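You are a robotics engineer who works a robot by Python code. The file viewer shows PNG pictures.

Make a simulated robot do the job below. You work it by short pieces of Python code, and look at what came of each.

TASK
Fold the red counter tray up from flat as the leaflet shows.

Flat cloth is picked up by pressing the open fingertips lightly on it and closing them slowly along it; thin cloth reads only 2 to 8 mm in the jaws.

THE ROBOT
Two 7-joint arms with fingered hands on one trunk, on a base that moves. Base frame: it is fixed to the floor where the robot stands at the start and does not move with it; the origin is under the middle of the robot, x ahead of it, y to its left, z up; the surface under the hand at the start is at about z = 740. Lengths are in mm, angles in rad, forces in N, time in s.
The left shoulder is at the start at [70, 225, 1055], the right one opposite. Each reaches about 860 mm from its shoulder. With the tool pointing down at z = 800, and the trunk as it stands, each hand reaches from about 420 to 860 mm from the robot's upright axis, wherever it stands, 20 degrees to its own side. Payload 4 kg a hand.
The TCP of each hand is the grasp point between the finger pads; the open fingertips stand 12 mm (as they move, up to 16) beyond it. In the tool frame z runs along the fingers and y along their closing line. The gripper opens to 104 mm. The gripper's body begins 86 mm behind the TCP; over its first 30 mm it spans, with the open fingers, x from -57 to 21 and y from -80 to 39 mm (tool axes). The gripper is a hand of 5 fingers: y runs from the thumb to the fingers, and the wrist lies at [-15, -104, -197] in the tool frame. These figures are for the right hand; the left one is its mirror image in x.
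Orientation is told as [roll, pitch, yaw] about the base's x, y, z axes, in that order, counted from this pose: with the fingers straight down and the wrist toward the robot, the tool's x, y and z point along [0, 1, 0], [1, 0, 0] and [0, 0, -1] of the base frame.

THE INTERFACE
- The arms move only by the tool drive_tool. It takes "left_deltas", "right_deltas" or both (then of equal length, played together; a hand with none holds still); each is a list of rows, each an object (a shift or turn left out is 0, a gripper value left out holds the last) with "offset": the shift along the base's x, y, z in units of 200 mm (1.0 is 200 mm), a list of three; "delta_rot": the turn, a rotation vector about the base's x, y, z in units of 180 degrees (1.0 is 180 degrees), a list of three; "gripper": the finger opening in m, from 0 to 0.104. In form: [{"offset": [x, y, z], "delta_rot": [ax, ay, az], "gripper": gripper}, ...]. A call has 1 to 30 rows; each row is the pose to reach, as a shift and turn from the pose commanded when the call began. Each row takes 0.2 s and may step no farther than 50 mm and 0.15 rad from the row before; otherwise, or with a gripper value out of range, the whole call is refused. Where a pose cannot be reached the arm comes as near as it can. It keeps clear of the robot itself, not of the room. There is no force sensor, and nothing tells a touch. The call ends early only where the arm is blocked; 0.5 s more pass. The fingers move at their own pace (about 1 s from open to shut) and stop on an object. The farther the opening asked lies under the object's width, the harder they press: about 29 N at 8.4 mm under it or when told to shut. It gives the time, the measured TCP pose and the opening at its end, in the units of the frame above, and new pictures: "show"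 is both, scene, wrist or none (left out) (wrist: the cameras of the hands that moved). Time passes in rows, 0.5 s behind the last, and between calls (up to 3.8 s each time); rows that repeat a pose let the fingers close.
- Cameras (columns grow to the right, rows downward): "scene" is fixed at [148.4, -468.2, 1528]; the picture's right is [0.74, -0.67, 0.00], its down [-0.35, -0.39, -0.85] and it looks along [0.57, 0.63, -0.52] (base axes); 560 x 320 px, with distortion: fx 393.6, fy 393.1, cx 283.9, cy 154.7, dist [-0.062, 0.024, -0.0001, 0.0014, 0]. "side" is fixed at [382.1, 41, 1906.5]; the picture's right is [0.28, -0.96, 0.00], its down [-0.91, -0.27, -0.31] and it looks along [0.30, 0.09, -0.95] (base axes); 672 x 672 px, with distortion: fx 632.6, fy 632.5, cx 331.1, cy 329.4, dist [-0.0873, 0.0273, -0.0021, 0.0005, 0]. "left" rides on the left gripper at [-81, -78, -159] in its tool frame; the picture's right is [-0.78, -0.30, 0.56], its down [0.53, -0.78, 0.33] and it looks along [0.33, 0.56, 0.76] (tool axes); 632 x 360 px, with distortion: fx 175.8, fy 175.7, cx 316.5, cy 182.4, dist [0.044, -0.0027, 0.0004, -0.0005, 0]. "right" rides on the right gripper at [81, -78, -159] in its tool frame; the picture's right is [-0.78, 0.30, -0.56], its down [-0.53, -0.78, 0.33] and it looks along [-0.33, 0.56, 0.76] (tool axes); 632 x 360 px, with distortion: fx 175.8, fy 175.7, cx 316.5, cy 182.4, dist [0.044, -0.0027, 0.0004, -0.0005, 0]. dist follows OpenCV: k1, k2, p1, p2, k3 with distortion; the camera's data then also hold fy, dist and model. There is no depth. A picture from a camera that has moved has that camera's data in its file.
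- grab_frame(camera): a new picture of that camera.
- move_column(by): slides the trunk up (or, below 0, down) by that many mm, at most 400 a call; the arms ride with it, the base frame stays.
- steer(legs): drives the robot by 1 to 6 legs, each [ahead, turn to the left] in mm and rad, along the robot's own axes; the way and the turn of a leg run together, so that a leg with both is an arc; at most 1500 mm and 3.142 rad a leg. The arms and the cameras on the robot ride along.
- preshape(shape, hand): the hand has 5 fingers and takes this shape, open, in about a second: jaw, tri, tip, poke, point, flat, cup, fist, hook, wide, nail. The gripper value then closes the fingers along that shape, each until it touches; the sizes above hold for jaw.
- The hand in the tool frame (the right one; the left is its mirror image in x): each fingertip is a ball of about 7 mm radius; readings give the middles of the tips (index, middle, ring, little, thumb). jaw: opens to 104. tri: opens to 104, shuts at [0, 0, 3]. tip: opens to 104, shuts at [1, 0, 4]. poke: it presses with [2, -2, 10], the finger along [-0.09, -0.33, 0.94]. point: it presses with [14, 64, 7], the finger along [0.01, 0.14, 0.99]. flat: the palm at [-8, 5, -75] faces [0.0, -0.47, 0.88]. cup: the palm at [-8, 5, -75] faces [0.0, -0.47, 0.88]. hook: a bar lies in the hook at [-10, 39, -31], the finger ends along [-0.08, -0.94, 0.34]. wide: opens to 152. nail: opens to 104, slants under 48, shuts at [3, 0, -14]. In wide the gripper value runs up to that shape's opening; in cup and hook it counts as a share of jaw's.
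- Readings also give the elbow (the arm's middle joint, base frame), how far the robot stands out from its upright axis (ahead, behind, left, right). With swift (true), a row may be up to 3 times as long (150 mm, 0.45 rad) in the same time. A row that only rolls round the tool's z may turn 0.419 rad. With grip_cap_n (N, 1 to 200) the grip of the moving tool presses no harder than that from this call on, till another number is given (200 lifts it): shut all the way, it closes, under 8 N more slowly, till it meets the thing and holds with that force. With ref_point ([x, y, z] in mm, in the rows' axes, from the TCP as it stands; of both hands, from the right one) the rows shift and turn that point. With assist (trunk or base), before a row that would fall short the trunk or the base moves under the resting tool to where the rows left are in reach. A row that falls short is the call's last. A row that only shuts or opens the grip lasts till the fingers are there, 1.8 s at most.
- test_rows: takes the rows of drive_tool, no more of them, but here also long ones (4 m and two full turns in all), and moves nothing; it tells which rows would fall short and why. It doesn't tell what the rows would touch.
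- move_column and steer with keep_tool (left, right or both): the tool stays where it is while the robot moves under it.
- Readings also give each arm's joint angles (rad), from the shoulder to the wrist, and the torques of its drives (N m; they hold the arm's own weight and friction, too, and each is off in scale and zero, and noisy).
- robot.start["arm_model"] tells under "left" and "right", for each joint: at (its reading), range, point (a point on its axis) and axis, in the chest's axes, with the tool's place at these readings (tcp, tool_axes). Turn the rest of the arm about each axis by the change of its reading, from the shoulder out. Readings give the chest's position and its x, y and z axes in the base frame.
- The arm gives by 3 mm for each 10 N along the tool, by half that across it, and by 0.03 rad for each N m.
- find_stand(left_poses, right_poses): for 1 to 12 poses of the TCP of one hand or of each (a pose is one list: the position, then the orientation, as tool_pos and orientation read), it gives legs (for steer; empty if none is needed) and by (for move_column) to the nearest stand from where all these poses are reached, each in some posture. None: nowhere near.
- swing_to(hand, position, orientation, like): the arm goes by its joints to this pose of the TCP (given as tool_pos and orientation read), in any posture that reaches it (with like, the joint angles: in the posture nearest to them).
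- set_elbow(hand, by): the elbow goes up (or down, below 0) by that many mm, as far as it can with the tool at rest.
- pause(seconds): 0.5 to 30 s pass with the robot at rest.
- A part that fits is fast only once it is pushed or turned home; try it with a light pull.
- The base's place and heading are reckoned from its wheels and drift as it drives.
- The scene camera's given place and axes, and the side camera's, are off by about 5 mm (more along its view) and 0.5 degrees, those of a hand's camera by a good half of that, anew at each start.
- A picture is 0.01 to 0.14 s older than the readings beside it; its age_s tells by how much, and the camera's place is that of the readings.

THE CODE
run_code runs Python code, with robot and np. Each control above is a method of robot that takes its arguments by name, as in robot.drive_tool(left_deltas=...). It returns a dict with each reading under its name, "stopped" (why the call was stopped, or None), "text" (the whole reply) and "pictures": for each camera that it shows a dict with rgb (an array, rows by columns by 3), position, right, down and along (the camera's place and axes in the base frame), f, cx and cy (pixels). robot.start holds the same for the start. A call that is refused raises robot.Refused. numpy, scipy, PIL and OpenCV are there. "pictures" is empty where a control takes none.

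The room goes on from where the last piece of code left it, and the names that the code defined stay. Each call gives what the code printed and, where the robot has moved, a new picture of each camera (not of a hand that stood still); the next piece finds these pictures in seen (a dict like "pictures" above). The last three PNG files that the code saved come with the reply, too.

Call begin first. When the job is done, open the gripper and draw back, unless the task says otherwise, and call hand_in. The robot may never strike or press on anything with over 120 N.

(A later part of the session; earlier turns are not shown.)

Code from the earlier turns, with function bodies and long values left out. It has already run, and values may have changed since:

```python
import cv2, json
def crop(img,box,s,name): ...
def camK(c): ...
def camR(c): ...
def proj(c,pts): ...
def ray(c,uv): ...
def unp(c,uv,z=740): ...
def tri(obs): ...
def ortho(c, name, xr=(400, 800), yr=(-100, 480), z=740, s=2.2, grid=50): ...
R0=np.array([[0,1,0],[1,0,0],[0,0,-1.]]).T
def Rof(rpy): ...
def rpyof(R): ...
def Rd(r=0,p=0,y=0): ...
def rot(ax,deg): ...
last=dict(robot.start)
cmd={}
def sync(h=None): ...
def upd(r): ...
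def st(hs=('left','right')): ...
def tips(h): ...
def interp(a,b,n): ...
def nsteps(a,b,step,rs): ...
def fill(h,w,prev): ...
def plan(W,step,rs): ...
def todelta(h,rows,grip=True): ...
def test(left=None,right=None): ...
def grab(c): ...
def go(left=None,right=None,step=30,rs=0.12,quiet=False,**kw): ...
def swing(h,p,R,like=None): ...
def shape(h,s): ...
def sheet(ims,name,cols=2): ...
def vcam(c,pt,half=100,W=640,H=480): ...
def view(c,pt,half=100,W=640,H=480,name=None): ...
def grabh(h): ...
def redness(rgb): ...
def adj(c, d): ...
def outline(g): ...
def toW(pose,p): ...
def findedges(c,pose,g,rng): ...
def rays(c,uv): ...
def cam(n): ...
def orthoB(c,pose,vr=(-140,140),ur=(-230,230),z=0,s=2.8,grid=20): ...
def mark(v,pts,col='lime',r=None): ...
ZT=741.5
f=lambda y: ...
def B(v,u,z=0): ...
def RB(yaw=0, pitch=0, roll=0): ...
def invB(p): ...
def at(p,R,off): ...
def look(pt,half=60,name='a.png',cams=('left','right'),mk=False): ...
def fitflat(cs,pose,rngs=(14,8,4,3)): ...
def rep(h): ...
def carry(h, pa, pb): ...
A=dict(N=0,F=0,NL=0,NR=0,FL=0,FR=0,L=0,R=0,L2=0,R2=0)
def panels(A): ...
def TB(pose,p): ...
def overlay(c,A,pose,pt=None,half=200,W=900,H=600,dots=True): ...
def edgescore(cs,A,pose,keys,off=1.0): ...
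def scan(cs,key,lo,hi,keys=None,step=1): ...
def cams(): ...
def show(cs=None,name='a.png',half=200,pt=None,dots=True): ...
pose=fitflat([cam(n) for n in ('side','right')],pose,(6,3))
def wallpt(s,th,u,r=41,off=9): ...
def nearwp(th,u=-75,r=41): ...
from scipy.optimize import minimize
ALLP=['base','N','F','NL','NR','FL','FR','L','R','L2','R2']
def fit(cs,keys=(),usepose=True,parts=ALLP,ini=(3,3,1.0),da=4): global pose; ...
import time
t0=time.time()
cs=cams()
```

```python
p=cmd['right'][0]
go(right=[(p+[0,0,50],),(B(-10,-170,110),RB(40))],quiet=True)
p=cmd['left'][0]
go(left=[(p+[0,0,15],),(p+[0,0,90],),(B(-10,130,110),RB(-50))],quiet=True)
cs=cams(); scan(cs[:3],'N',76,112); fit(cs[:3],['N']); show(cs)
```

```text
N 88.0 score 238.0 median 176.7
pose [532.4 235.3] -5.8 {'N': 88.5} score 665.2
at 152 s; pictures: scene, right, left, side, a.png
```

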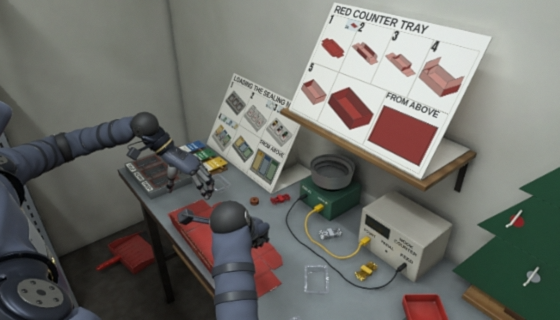

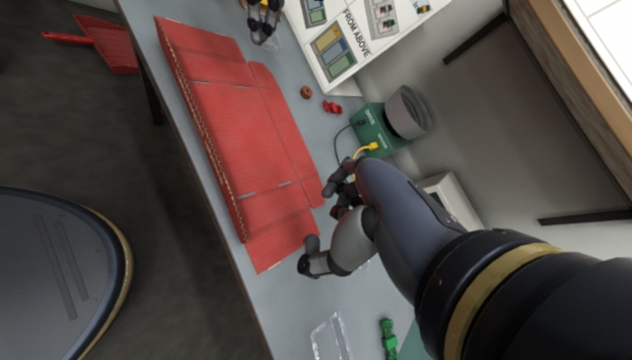

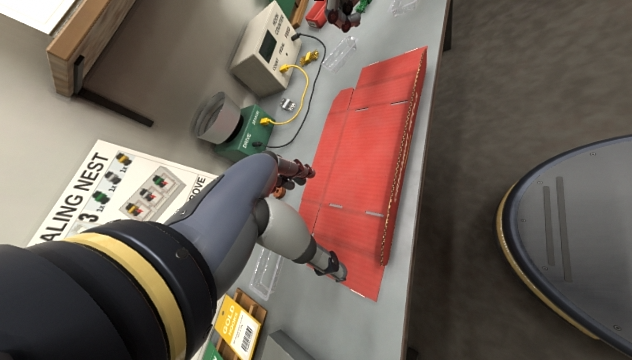

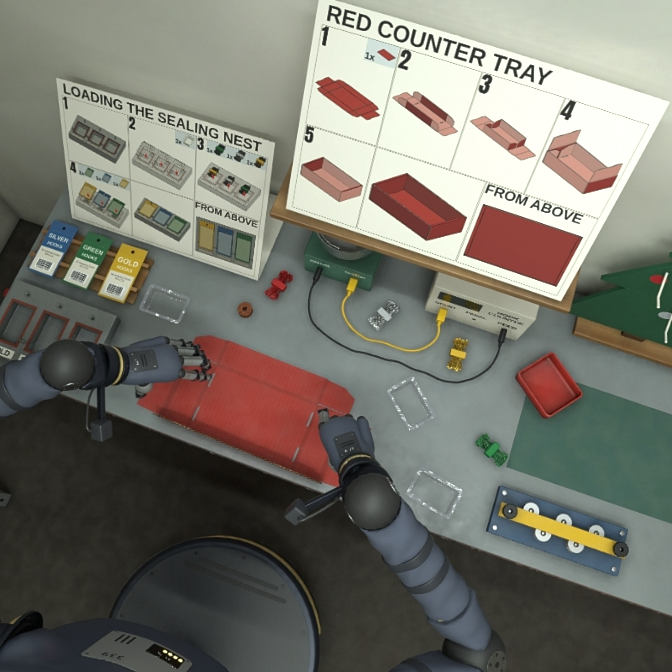

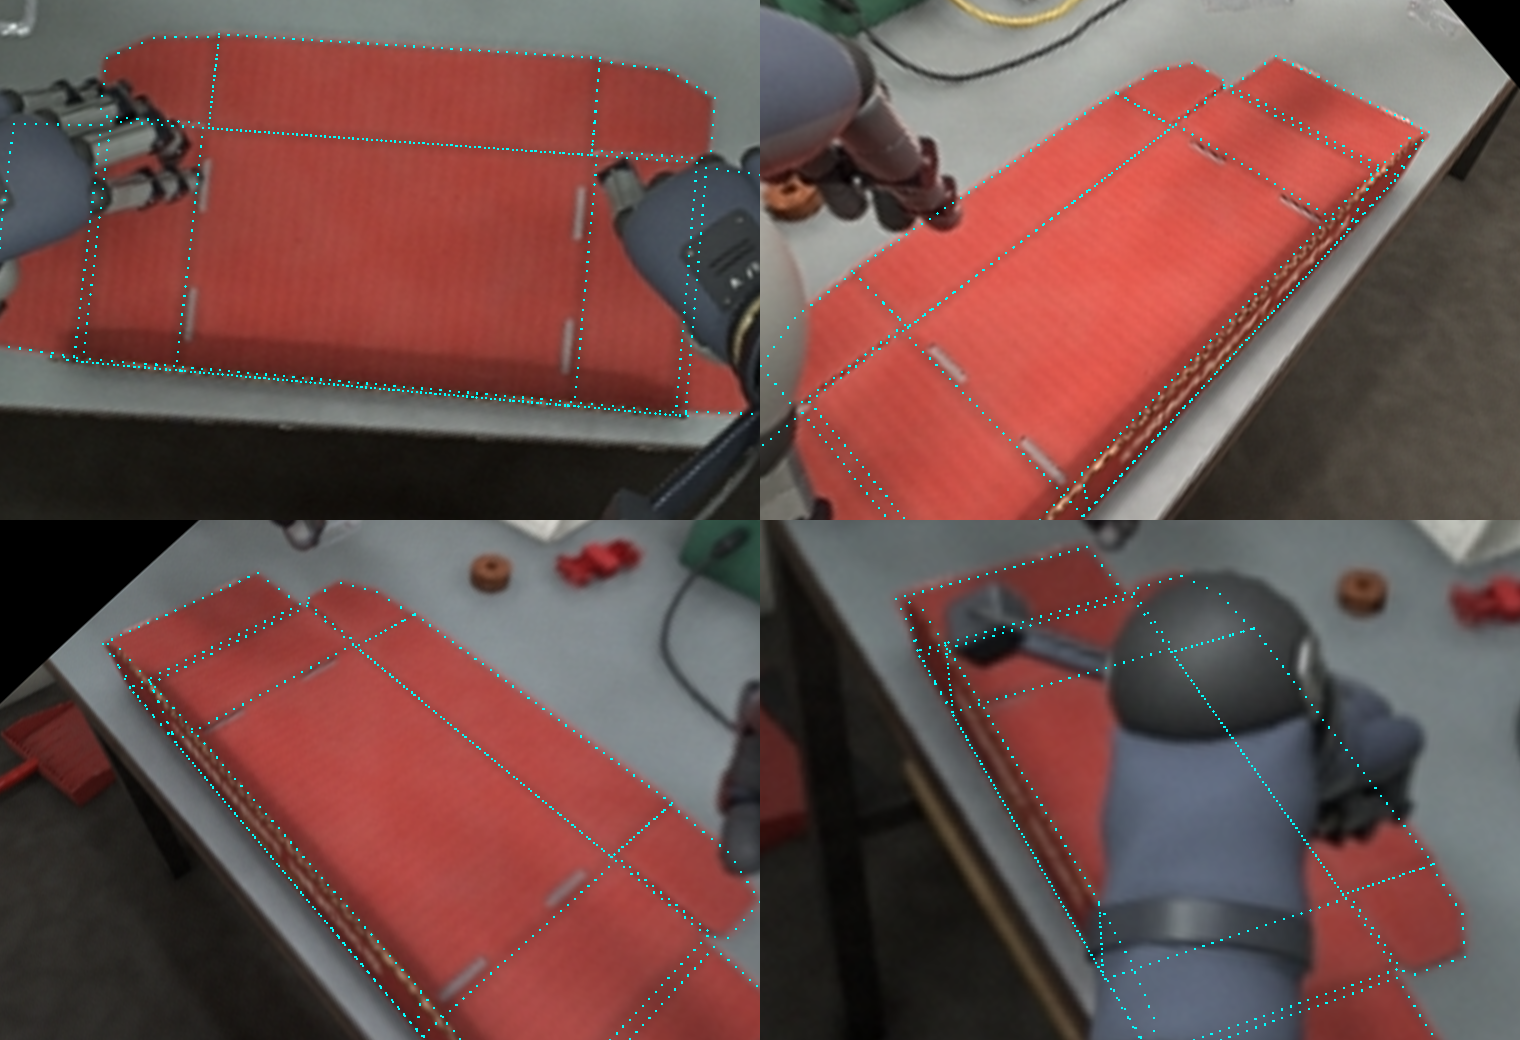

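```python
go(left=[(B(-67,55,100),RB(0),50)],right=[(B(90,-130,100),RB(15,10))],quiet=True)
go(left=[(B(-67,55,30),)],step=20); rep('left')
go(left=[(None,None,0)],grip_cap_n=20); upd(robot.pause(seconds=0.5)); rep('left'); print(last['left_opening'])
def about(h,pt,ax,deg,shift=(0,0,0)):
    Q=rot(ax,deg); return (np.array(pt)+Q@(cmd[h][0]-pt)+shift,Q@cmd[h][1])
ub=B(0,1)-B(0,0); vb=B(1,0)-B(0,0)
gl=(cmd['left'][0].copy(),cmd['left'][1].copy())
go(left=[about('left',B(-67,0,-1),ub,-a,[0,0,1]) for a in (4,8,12,16,20)],step=5); rep('left')
cs=cams(); show(cs)
```

```text
left [472.3 297.2 771.3] rpy [-0.1 -0.1 -5.6] open 49.0 jaw err [ 1.   0.4 -0.2] [-0.1 -0.1  0.2]
left err [ 1.   0.4 -0.2] tipsB [[-34.1, 49.9, 26.0], [-33.8, 66.2, 25.8], [-34.8, 83.2, 29.6], [-30.6, 98.2, 41.1], [-99.0, 55.9, 27.0]] tq [14.94, 0.78, 8.51, 4.84]
left [472.  297.  771.6] rpy [-0.2 -0.1 -5.6] open 0.2 jaw err [0.7 0.2 0.1] [-0.2 -0.   0.2]
left err [0.7 0.1 0.2] tipsB [[-62.8, 49.7, 26.2], [-64.1, 67.8, 26.2], [-67.2, 81.2, 29.7], [-64.8, 97.8, 42.4], [-74.2, 54.9, 27.8]] tq [14.53, 2.09, 9.11, 4.28]
0.2
left [460.6 298.8 770.4] rpy [ -0.1 -19.8  -5.8] open 0.2 jaw err [-0.2  0.9 -0.2] [-0.1  0.2 -0. ]
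left err [-0.2  0.9 -0.2] tipsB [[-72.1, 48.8, 25.0], [-76.0, 67.6, 25.1], [-78.4, 81.9, 28.2], [-80.3, 98.5, 41.0], [-84.9, 53.9, 23.5]] tq [12.68, 1.81, 7.59, 5.0]
at 161 s; pictures: scene, right, left, side, a.png
```

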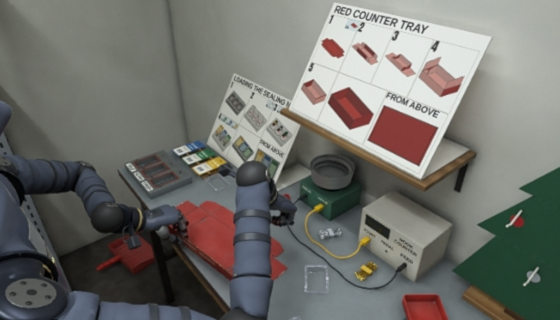

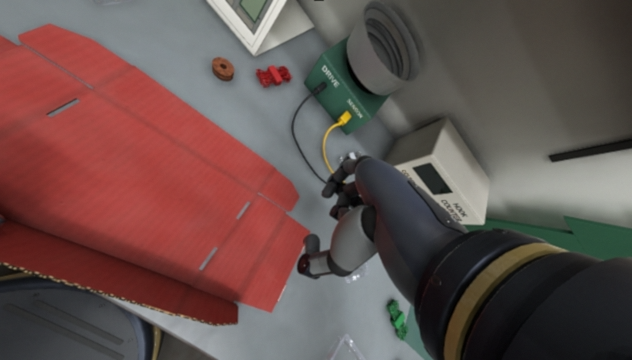

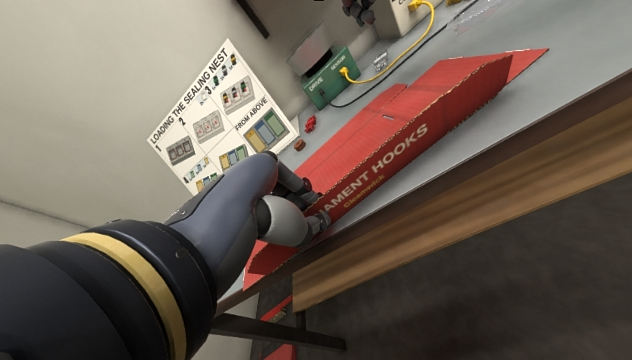

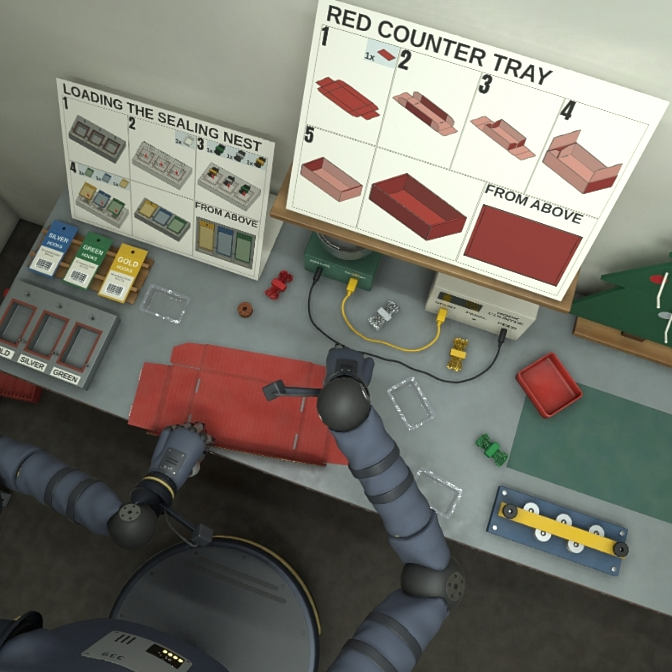

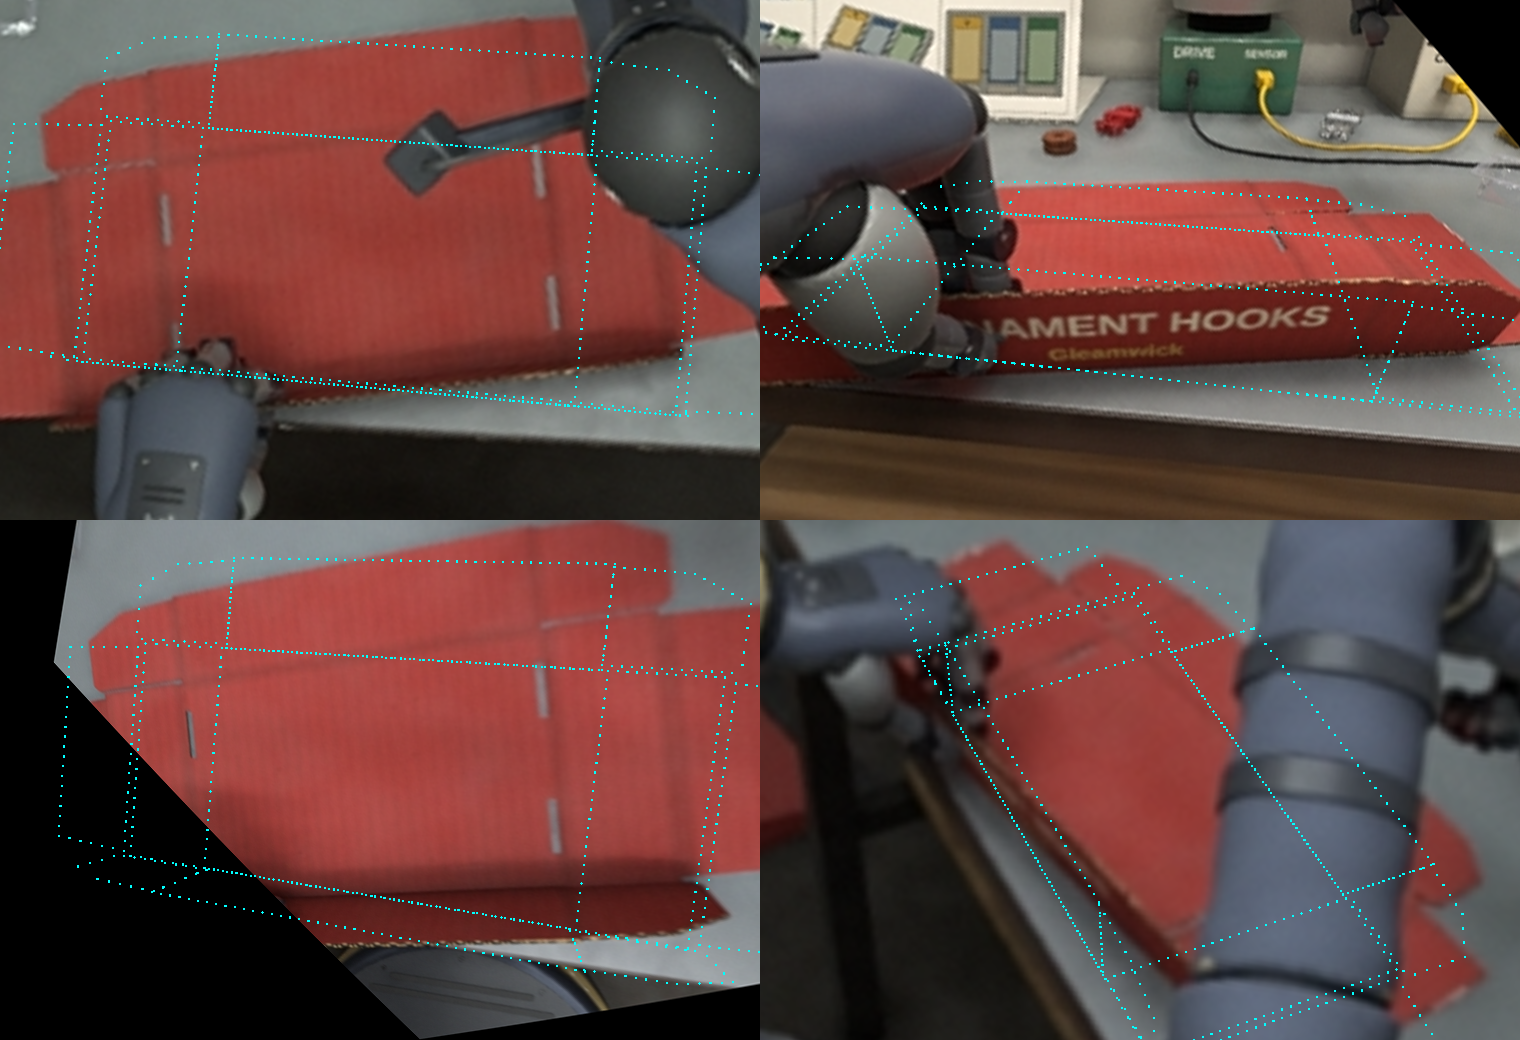

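```python
def samples(A,keys):
    Pn=panels(A); pts=[];dirs=[]
    for k in keys:
        p=Pn[k]
        for a,b in zip(p,np.roll(p,-1,0)):
            L=np.linalg.norm(b-a); n=int(L/4)
            if n<3: continue
            pts.append(a+np.linspace(0.05,0.95,n)[:,None]*(b-a)); dirs.append(np.repeat([(b-a)/L],n,0))
    return np.concatenate(pts),np.concatenate(dirs)
def edgescore(cs,A,pose,keys,off=1.0):
    p,d=samples(A,keys); w=TB(pose,np.r_[p,p+d]); n=len(p); tot=0
    for c in cs:
        k='f%.1f'%off
        if k not in c: c[k]=cv2.GaussianBlur(np.log(c['rgb'].astype(np.float32)+12),(0,0),0.6*off)
        I=c[k]; Hh,Ww=I.shape[:2]
        uu=proj(c,w); u=uu[:n]; t=uu[n:]-u; t/=np.linalg.norm(t,axis=1,keepdims=True)+1e-9
        nn=np.c_[-t[:,1],t[:,0]]; ok=(u[:,0]>2)&(u[:,0]<Ww-3)&(u[:,1]>2)&(u[:,1]<Hh-3)
        if not ok.any(): continue
        u=u[ok];nn=nn[ok]
        s=lambda w:cv2.remap(I,w[None,:,0].astype(np.float32),w[None,:,1].astype(np.float32),cv2.INTER_LINEAR)[0]
        a1,a2=s(u+off*nn),s(u-off*nn)
        red=np.maximum(a1[:,0]-a1[:,1],a2[:,0]-a2[:,1])>0.35
        g=np.linalg.norm(a1-a2,axis=1)
        tot+=(np.minimum(g,0.6)*red).sum()
    return tot
def fit(cs,keys=(),dof=3,parts=ALLP,da=4,offs=((3.0,1),(1.8,.6),(1.0,0.3))):
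    global pose
    if len(pose)<6: pose=np.r_[pose,0,0]
    sc6=np.array([1,1,np.pi/180,1,np.pi/180,np.pi/180])
    def unpack(z):
        ps=pose.copy(); A2=dict(A); ps[:dof]+=z[:dof]*sc6[:dof]
        for i,key in enumerate(keys): A2[key]+=z[dof+i]
        return ps,A2
    st0=np.array([4,4,1.5,3,1.5,2][:dof]+[da]*len(keys),float); z=np.zeros(len(st0))
    for off,sc in offs:
        def f(z):
            ps,A2=unpack(z); return -edgescore(cs,A2,ps,parts,off)
        r=minimize(f,z,method='Nelder-Mead',options=dict(initial_simplex=np.r_[[z],z+np.diag(st0*sc)],xatol=.1,fatol=.2,maxfev=70*len(z)))
        z=r.x
    pose,A2=unpack(z); A.update(A2)
    print('pose',pose[[0,1,3]].round(1),np.degrees(pose[[2,4,5]]).round(1),{k:round(float(A[k]),1) for k in keys},'score',round(-r.fun,1))
poseprev=pose.copy()
pose=np.r_[B(0,18)[:2],pose[2]+np.radians(12),ZT+8,0,np.radians(-6)]; A['N']=75
t0=time.time(); fit(cs,['N'],6); fit(cs,['N'],6); print(time.time()-t0)
print(TB(pose,[[119,104,0],[119,-104,0],[-66.5,104,0],[-66.5,-104,0]]).round(1))
show(cs)
```

```text
pose [534.1 252.9 742.4] [ 5.6 -0.4 -0.4] {'N': 78.8} score 781.7
pose [534.2 253.6 742.5] [ 5.5 -0.5 -0.2] {'N': 79.0} score 773.8
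3.890167236328125
[[642.7 368.5 742. ]
 [662.6 161.5 743.8]
 [458.  350.7 741.3]
 [477.9 143.7 743.1]]
at 161 s; pictures: a.png
```

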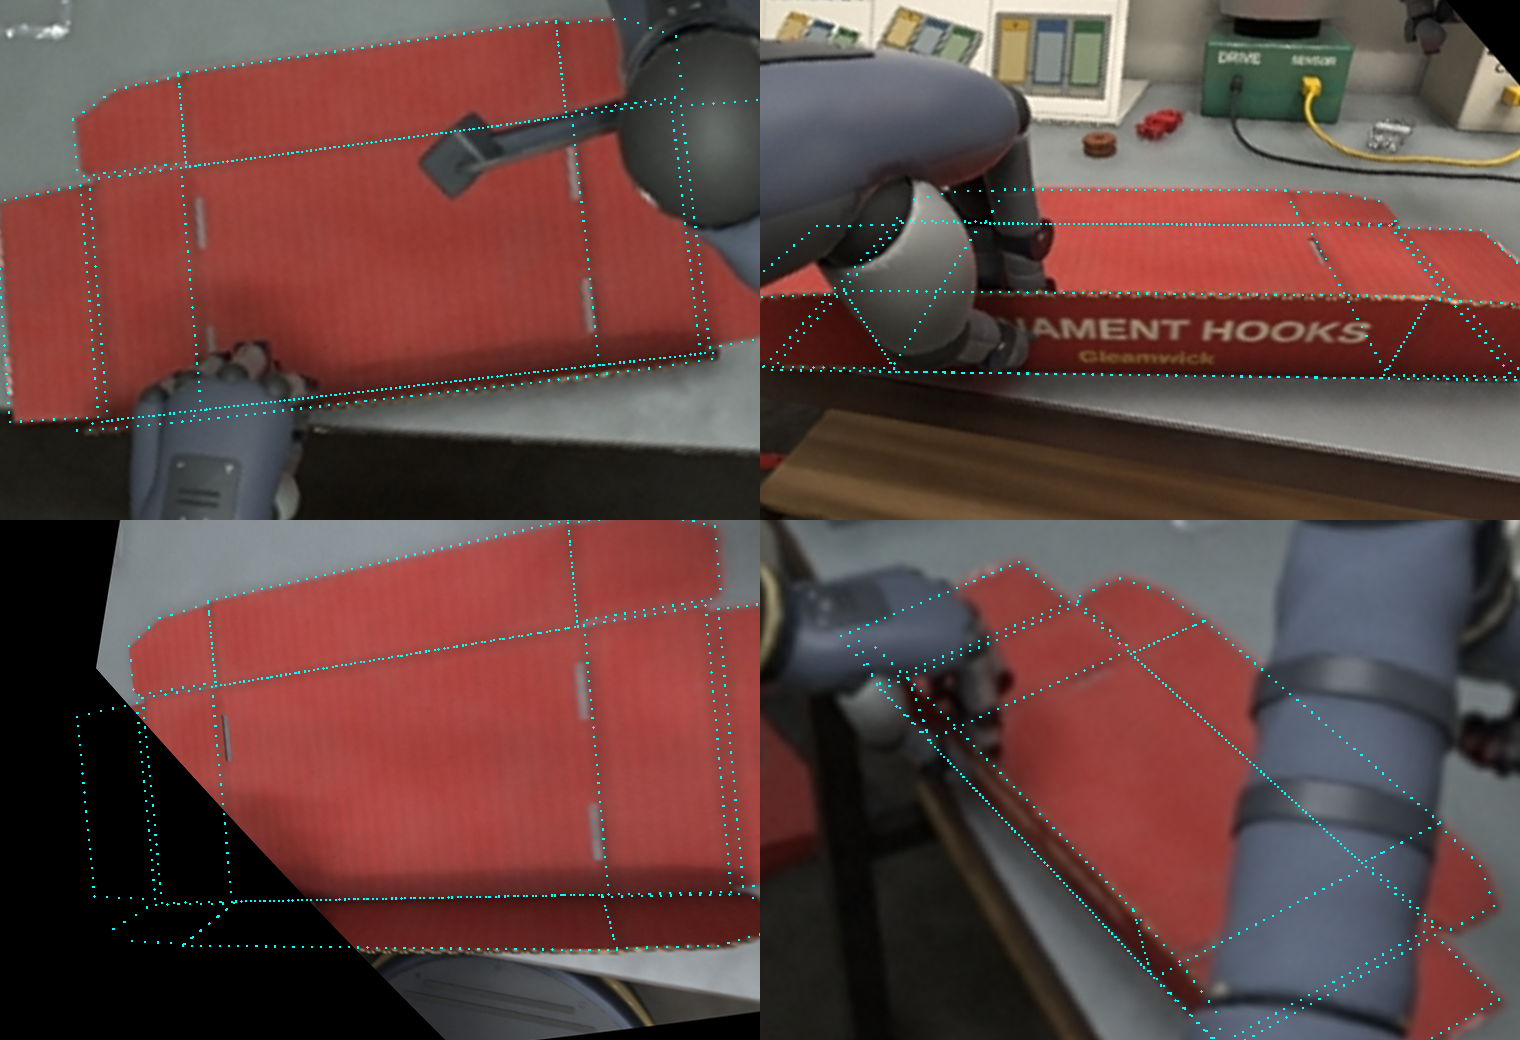

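```python
pose=np.r_[pose[:3],ZT,0,0]
gp=B(-67,40,0)
go(left=[about('left',gp,[0,0,1],-a,[a*1.2,0,0]) for a in (3,6,9)],quiet=True)
Q=rot([0,0,1],-9); pose[:2]=(gp+Q@(B(0,0)-gp)+[10.8,0,0])[:2]; pose[2]-=np.radians(9)
ub=B(0,1)-B(0,0)
go(left=[about('left',B(-67,0,-1),ub,-a,[0,0,a*0.1]) for a in (4,8,12,16,20)],step=5); rep('left'); print(last['left_joint angles'])
cs=cams(); pose[3]+=12; pose[5]=np.radians(-10)
fit(cs,['N'],6); fit(cs,['N'],6)
print(TB(pose,[[119,104,0],[119,-104,0],[-66.5,104,0],[-66.5,-104,0]]).round(1))
show(cs)
```

```text
left [461.  299.2 769.1] rpy [  4.8 -39.7 -17.1] open 0.2 jaw err [-2.2  0.4 -1.1] [-0.2 -0.1  0.2]
left err [-2.2  0.4 -1.1] tipsB [[-75.9, 44.8, 25.9], [-76.0, 62.5, 25.5], [-76.7, 77.0, 28.5], [-79.9, 93.7, 40.9], [-85.2, 51.1, 20.7]] tq [11.19, 2.68, 6.79, 6.45]
[0.716, 0.764, -1.611, 2.388, -0.651, -1.468, 1.457]
pose [535.2 243.3 761.7] [ -2.4  -1.1 -15.4] {'N': 74.8} score 702.4
pose [535.2 243.2 761.9] [ -2.4  -1.1 -15.5] {'N': 75.1} score 703.5
[[654.6 342.3 791.9]
 [644.8 134.5 795.6]
 [476.1 349.8 742.2]
 [466.3 142.1 745.9]]
at 163 s; pictures: scene, left, side, a.png
```

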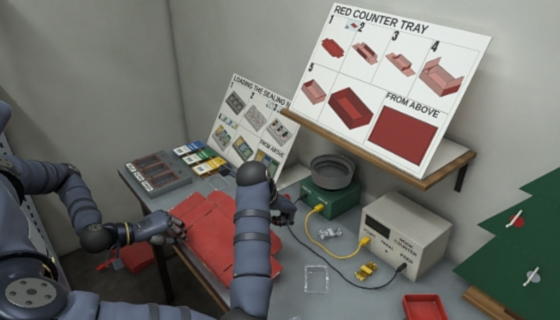

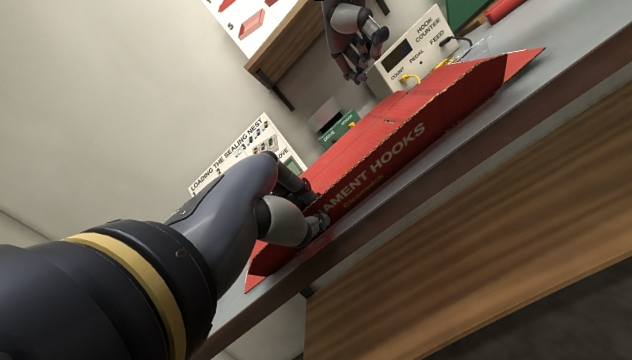

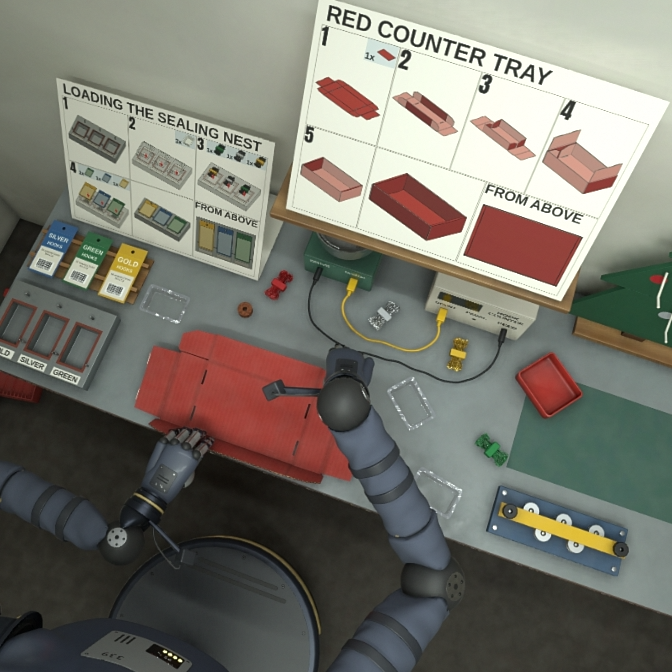

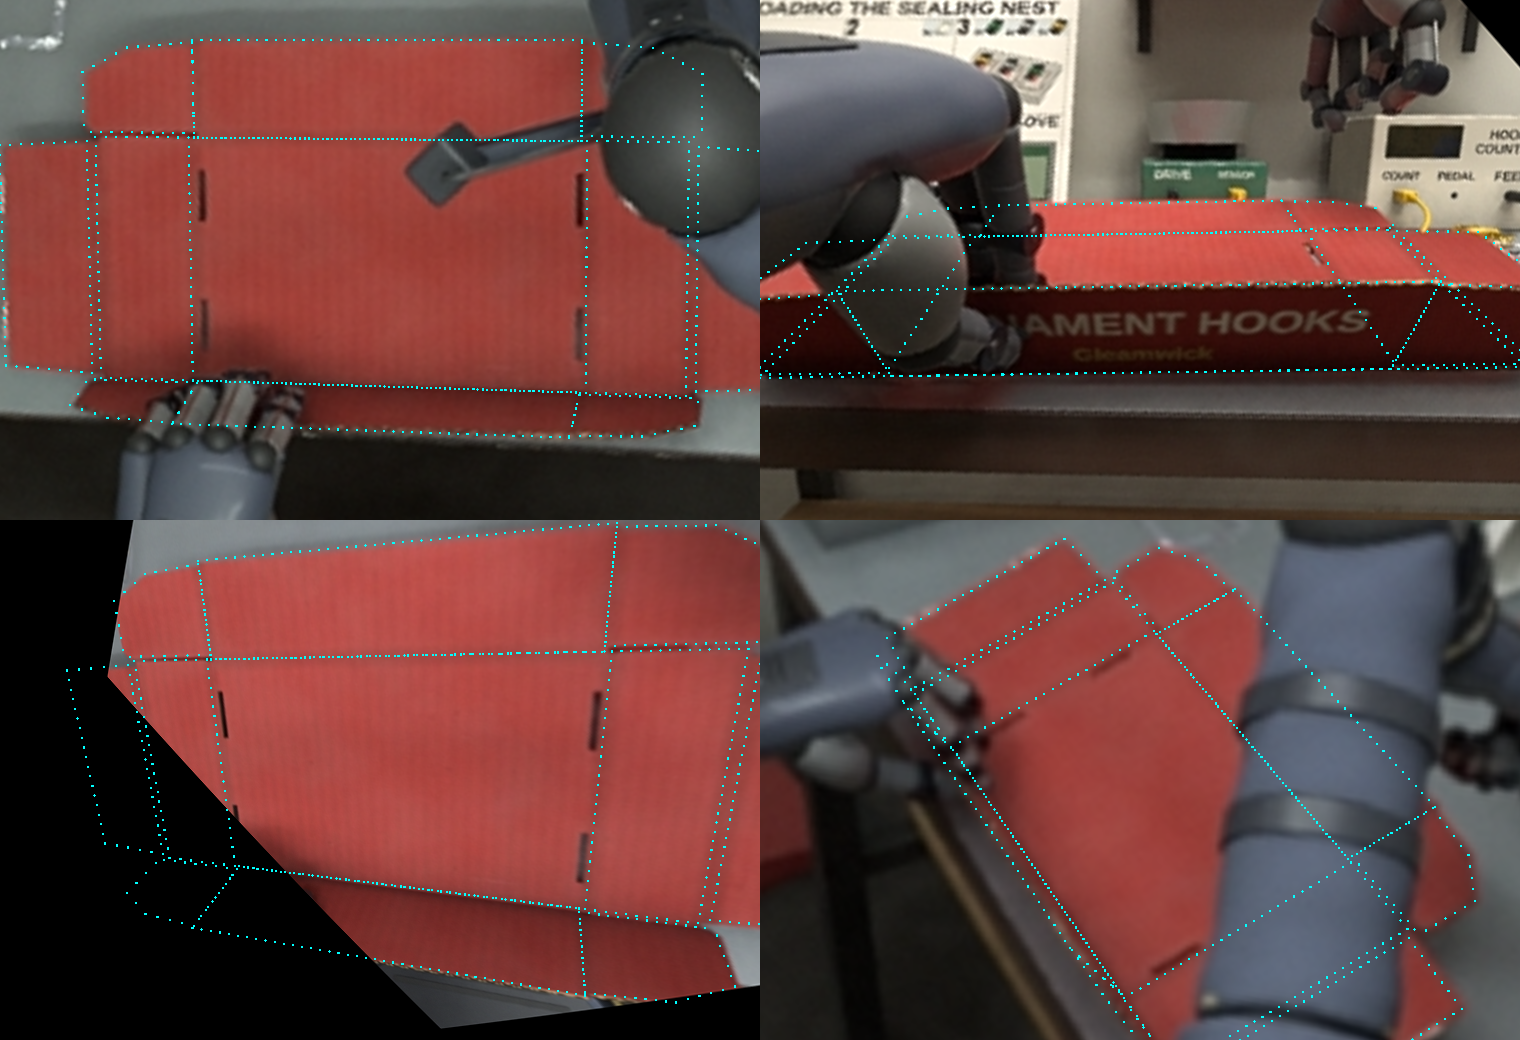

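```python
tilted=pose.copy()
hm=TB(pose,[[-66.5,0,0]])[0]
pose=np.r_[hm[0]+66.5*np.cos(pose[2]),hm[1]+66.5*np.sin(pose[2]),pose[2],ZT,0,0]
go(right=[(B(100,-70,105),RB(0,0))],quiet=True)
shape('right','hook'); upd(robot.pause(seconds=1)); print(last['right_fingertips'],last['right_opening'])
vs=look(cmd['right'][0]+[0,0,30],100,mk=True)
```

```text
right hook 40.0 [[8.4, 35.8, -14.2], [-9.8, 37.7, -9.5], [-29.2, 33.8, -13.6], [-48.2, 24.4, -30.1], [48.1, 49.9, -42.3]]
[[8.4, 32.5, -16.5], [-10.1, 36.8, -9.9], [-29.4, 31.1, -15.8], [-47.0, 21.4, -30.2], [49.1, 48.2, -40.9]] 40.0
at 167 s; pictures: scene, right, side, a.png
```

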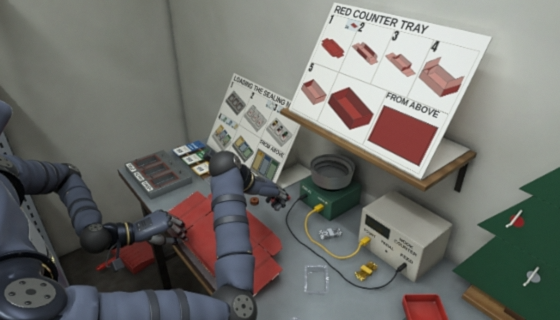

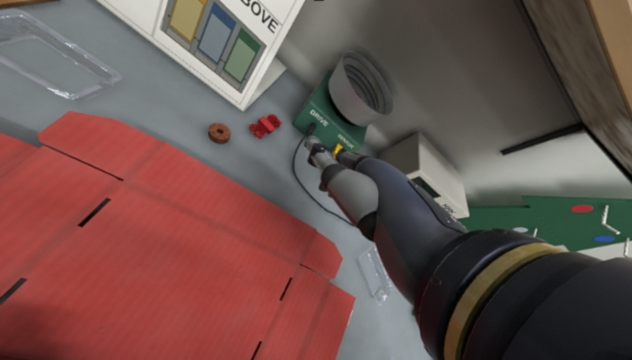

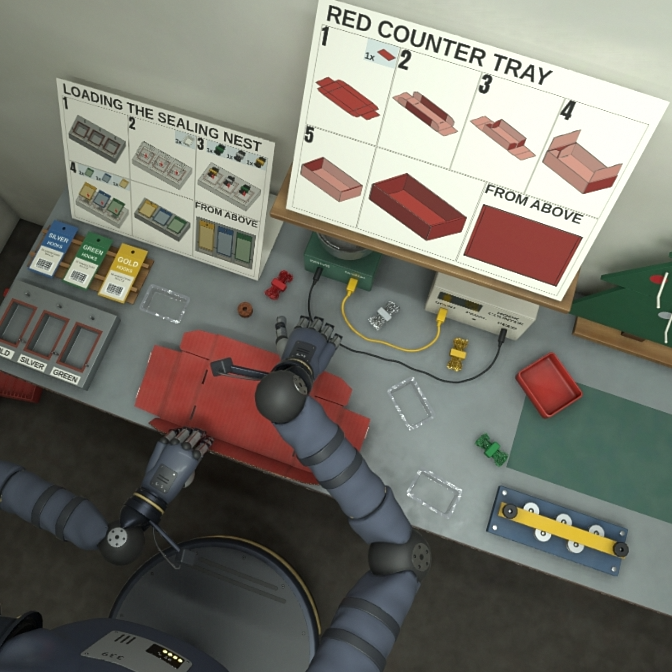

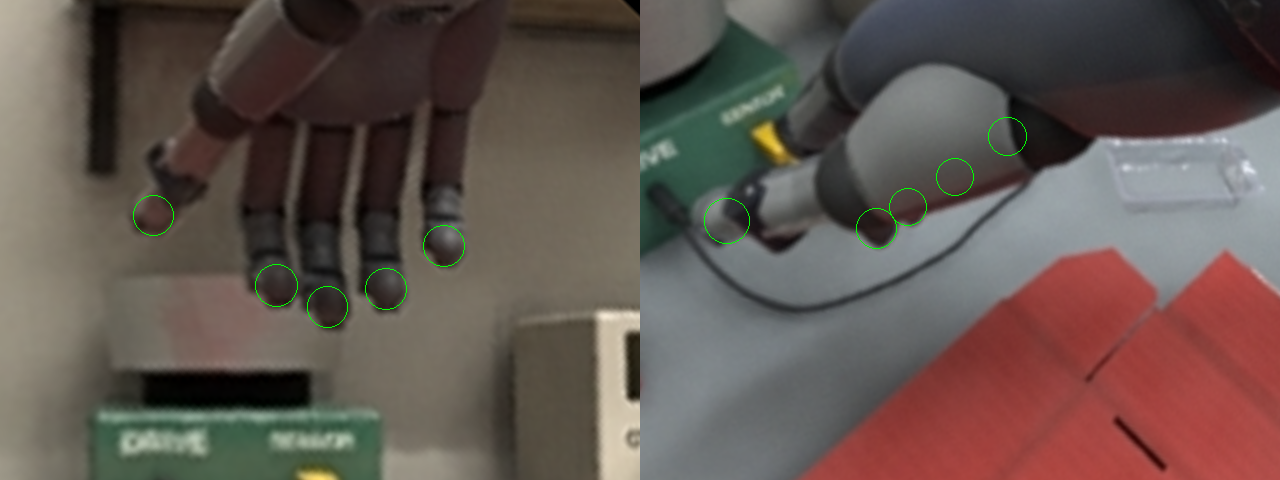

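```python
def align(a,b):
    a=np.array(a,float)/np.linalg.norm(a);b=np.array(b,float)/np.linalg.norm(b); ax=np.cross(a,b)
    return rot(ax,np.degrees(np.arccos(np.clip(a@b,-1,1))))
ft=np.array(last['right_fingertips']); HK=(ft[0]+ft[3])/2
RH0=align(R0@(ft[3]-ft[0]),[0,-1,0])@R0
print(((ft-HK)@RH0.T).round(1), np.degrees(rpyof(RH0)).round(1))
def RH(yaw=0,pitch=0): return rot([0,0,1],yaw+np.degrees(pose[2]))@rot([0,1,0],pitch)@RH0
R=RH()
go(right=[(at(B(135,-55,110),R,HK),R),(at(B(135,-55,50),R,HK),R)]); 
go(right=[(at(B(135,-55,23),R,HK),R)],step=10);rep('right')
go(right=[(at(B(102,-55,23),R,HK),R)],step=10);rep('right')
ub=B(0,1)-B(0,0)
go(left=[about('left',B(-67,0,0),ub,a,[0,0,-a*0.1]) for a in (4,8,12)],step=5)
cs=cams(); flat=pose.copy(); pose[3]+=12; pose[5]=np.radians(-10); A['N']=82
fit(cs,['N','F'],6); print(TB(pose,[[119,104,0],[119,-104,0],[-66.5,104,0],[-66.5,-104,0]]).round(1))
show(cs)
```

```text
[[ -0.   29.1   0. ]
 [  7.6  13.8 -10.7]
 [  5.8  -7.1  -9.6]
 [  0.  -29.1  -0. ]
 [  8.2  65.1  33.7]] [13.6 -1.3 11. ]
right [640.5 202.1 773.1] rpy [13.8 -1.4  8.8] open 40.0 hook err [ 0.2 -0.4  0.4] [ 0.1 -0.   0.2]
right [639.3 202.5 744.1] rpy [13.8 -1.3  8.7] open 40.0 hook err [-1.  -0.  -1.6] [0.1 0.1 0.1]
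right err [-1.  -0.  -1.6] tipsB [[134.0, -26.0, 21.3], [141.6, -41.2, 10.6], [139.8, -62.1, 11.6], [134.0, -84.1, 21.2], [142.2, 10.0, 55.0]] tq [15.83, -0.53, 5.45, 5.32]
right [606.4 204.7 745. ] rpy [13.8 -1.4  8.7] open 40.0 hook err [-1.   0.8 -0.7] [ 0.1 -0.   0.1]
right err [-1.   0.8 -0.7] tipsB [[101.0, -25.2, 22.3], [108.6, -40.4, 11.6], [106.8, -61.3, 12.6], [101.0, -83.3, 22.2], [109.1, 10.8, 56.0]] tq [14.51, 0.09, 5.36, 4.9]
left [470.2 298.6 770.4] rpy [  1.4 -27.8 -15.2] open 0.2 jaw err [0.9 0.1 0. ] [-0.1  0.1  0.2]
pose [537.5 240.3 755.7] [ -4.3  -0.1 -12.2] {'N': 81.8, 'F': 8.2} score 654.0
[[661.4 335.2 780.6]
 [645.6 127.8 781. ]
 [480.6 348.9 741.4]
 [464.8 141.5 741.8]]
at 172 s; pictures: scene, right, left, side, a.png
```

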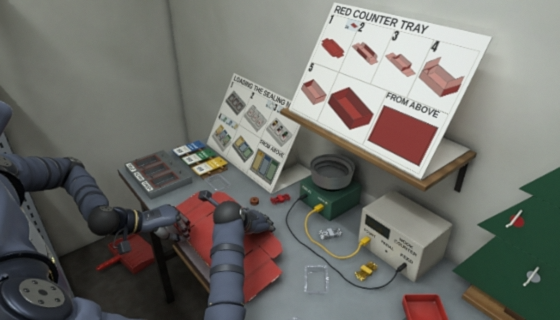

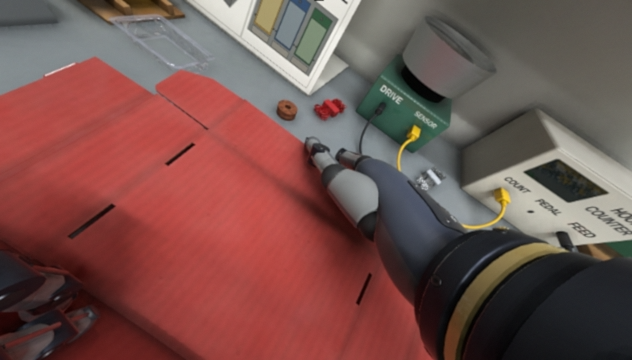

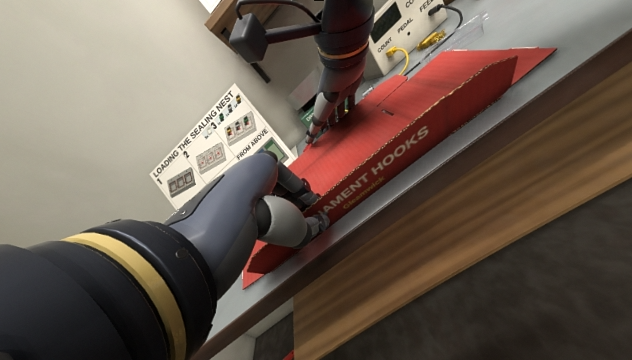

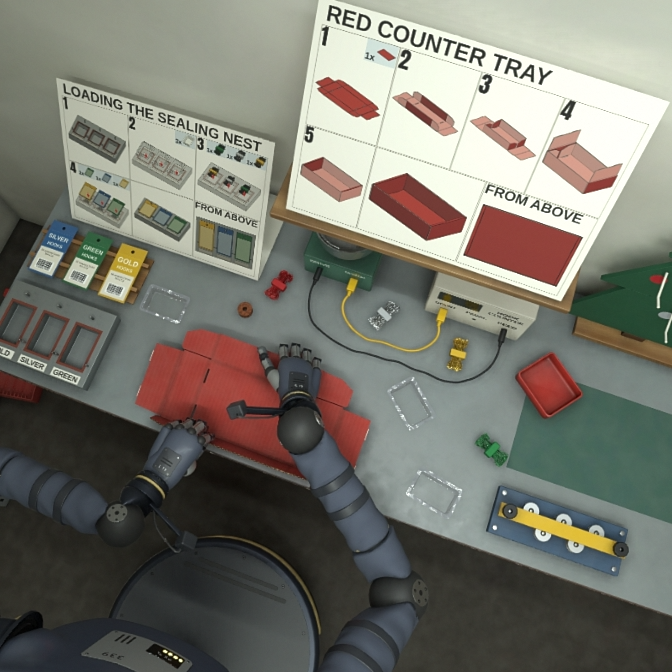

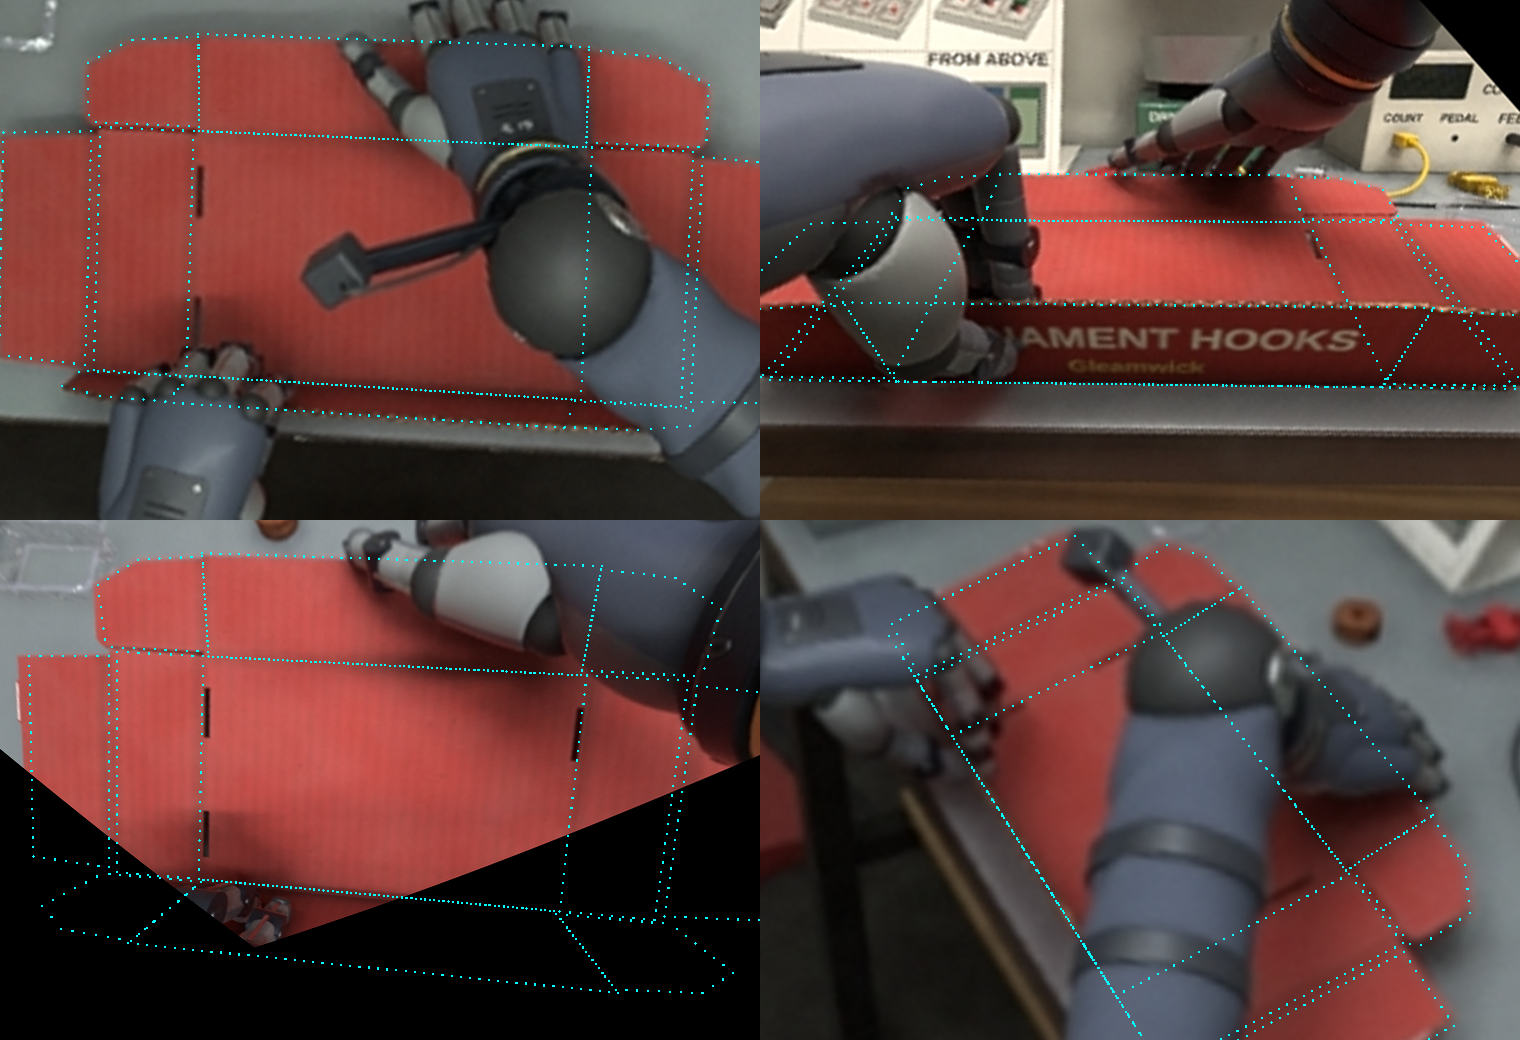

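```python
tilt=pose.copy(); hm=TB(pose,[[-66.5,0,0]])[0]
pose=np.r_[hm[0]+66.5*np.cos(pose[2]),hm[1]+66.5*np.sin(pose[2]),pose[2],ZT,0,0]; flat=pose.copy()
ub=B(0,1)-B(0,0)
go(left=[about('left',B(-67,0,0),ub,a,[0,0,-a*0.1]) for a in (4,8,12)],step=5,quiet=True)
go(left=[(None,None,45)],quiet=True)
p=cmd['left'][0]; zt=cmd['left'][1][:,2]
go(left=[(p-45*zt,),(B(-70,95,85),RB(-30,-5)),(B(-30,90,85),RB(-85,-1.5),104)],quiet=True); rep('left')
cs=cams(); pose=tilt.copy(); A['N']=88
fit(cs,['N','F'],6); print(TB(pose,[[119,104,0],[119,-104,0],[-66.5,104,0],[-66.5,-104,0]]).round(1))
show(cs)
```

```text
left err [0.1 0.2 1.7] tipsB [[-30.1, 31.1, 85.6], [-13.8, 32.1, 84.6], [3.6, 34.1, 88.4], [17.1, 38.6, 106.0], [-35.1, 149.9, 84.2]] tq [18.34, 2.24, 10.6, 2.42]
pose [526.7 242.1 755. ] [-4.6  0.6 -7.6] {'N': 86.8, 'F': 9.4} score 670.3
[[652.5 336.3 771.9]
 [636.1 129.  769.7]
 [469.2 351.  747.3]
 [452.9 143.7 745.1]]
at 178 s; pictures: scene, left, side, a.png
```

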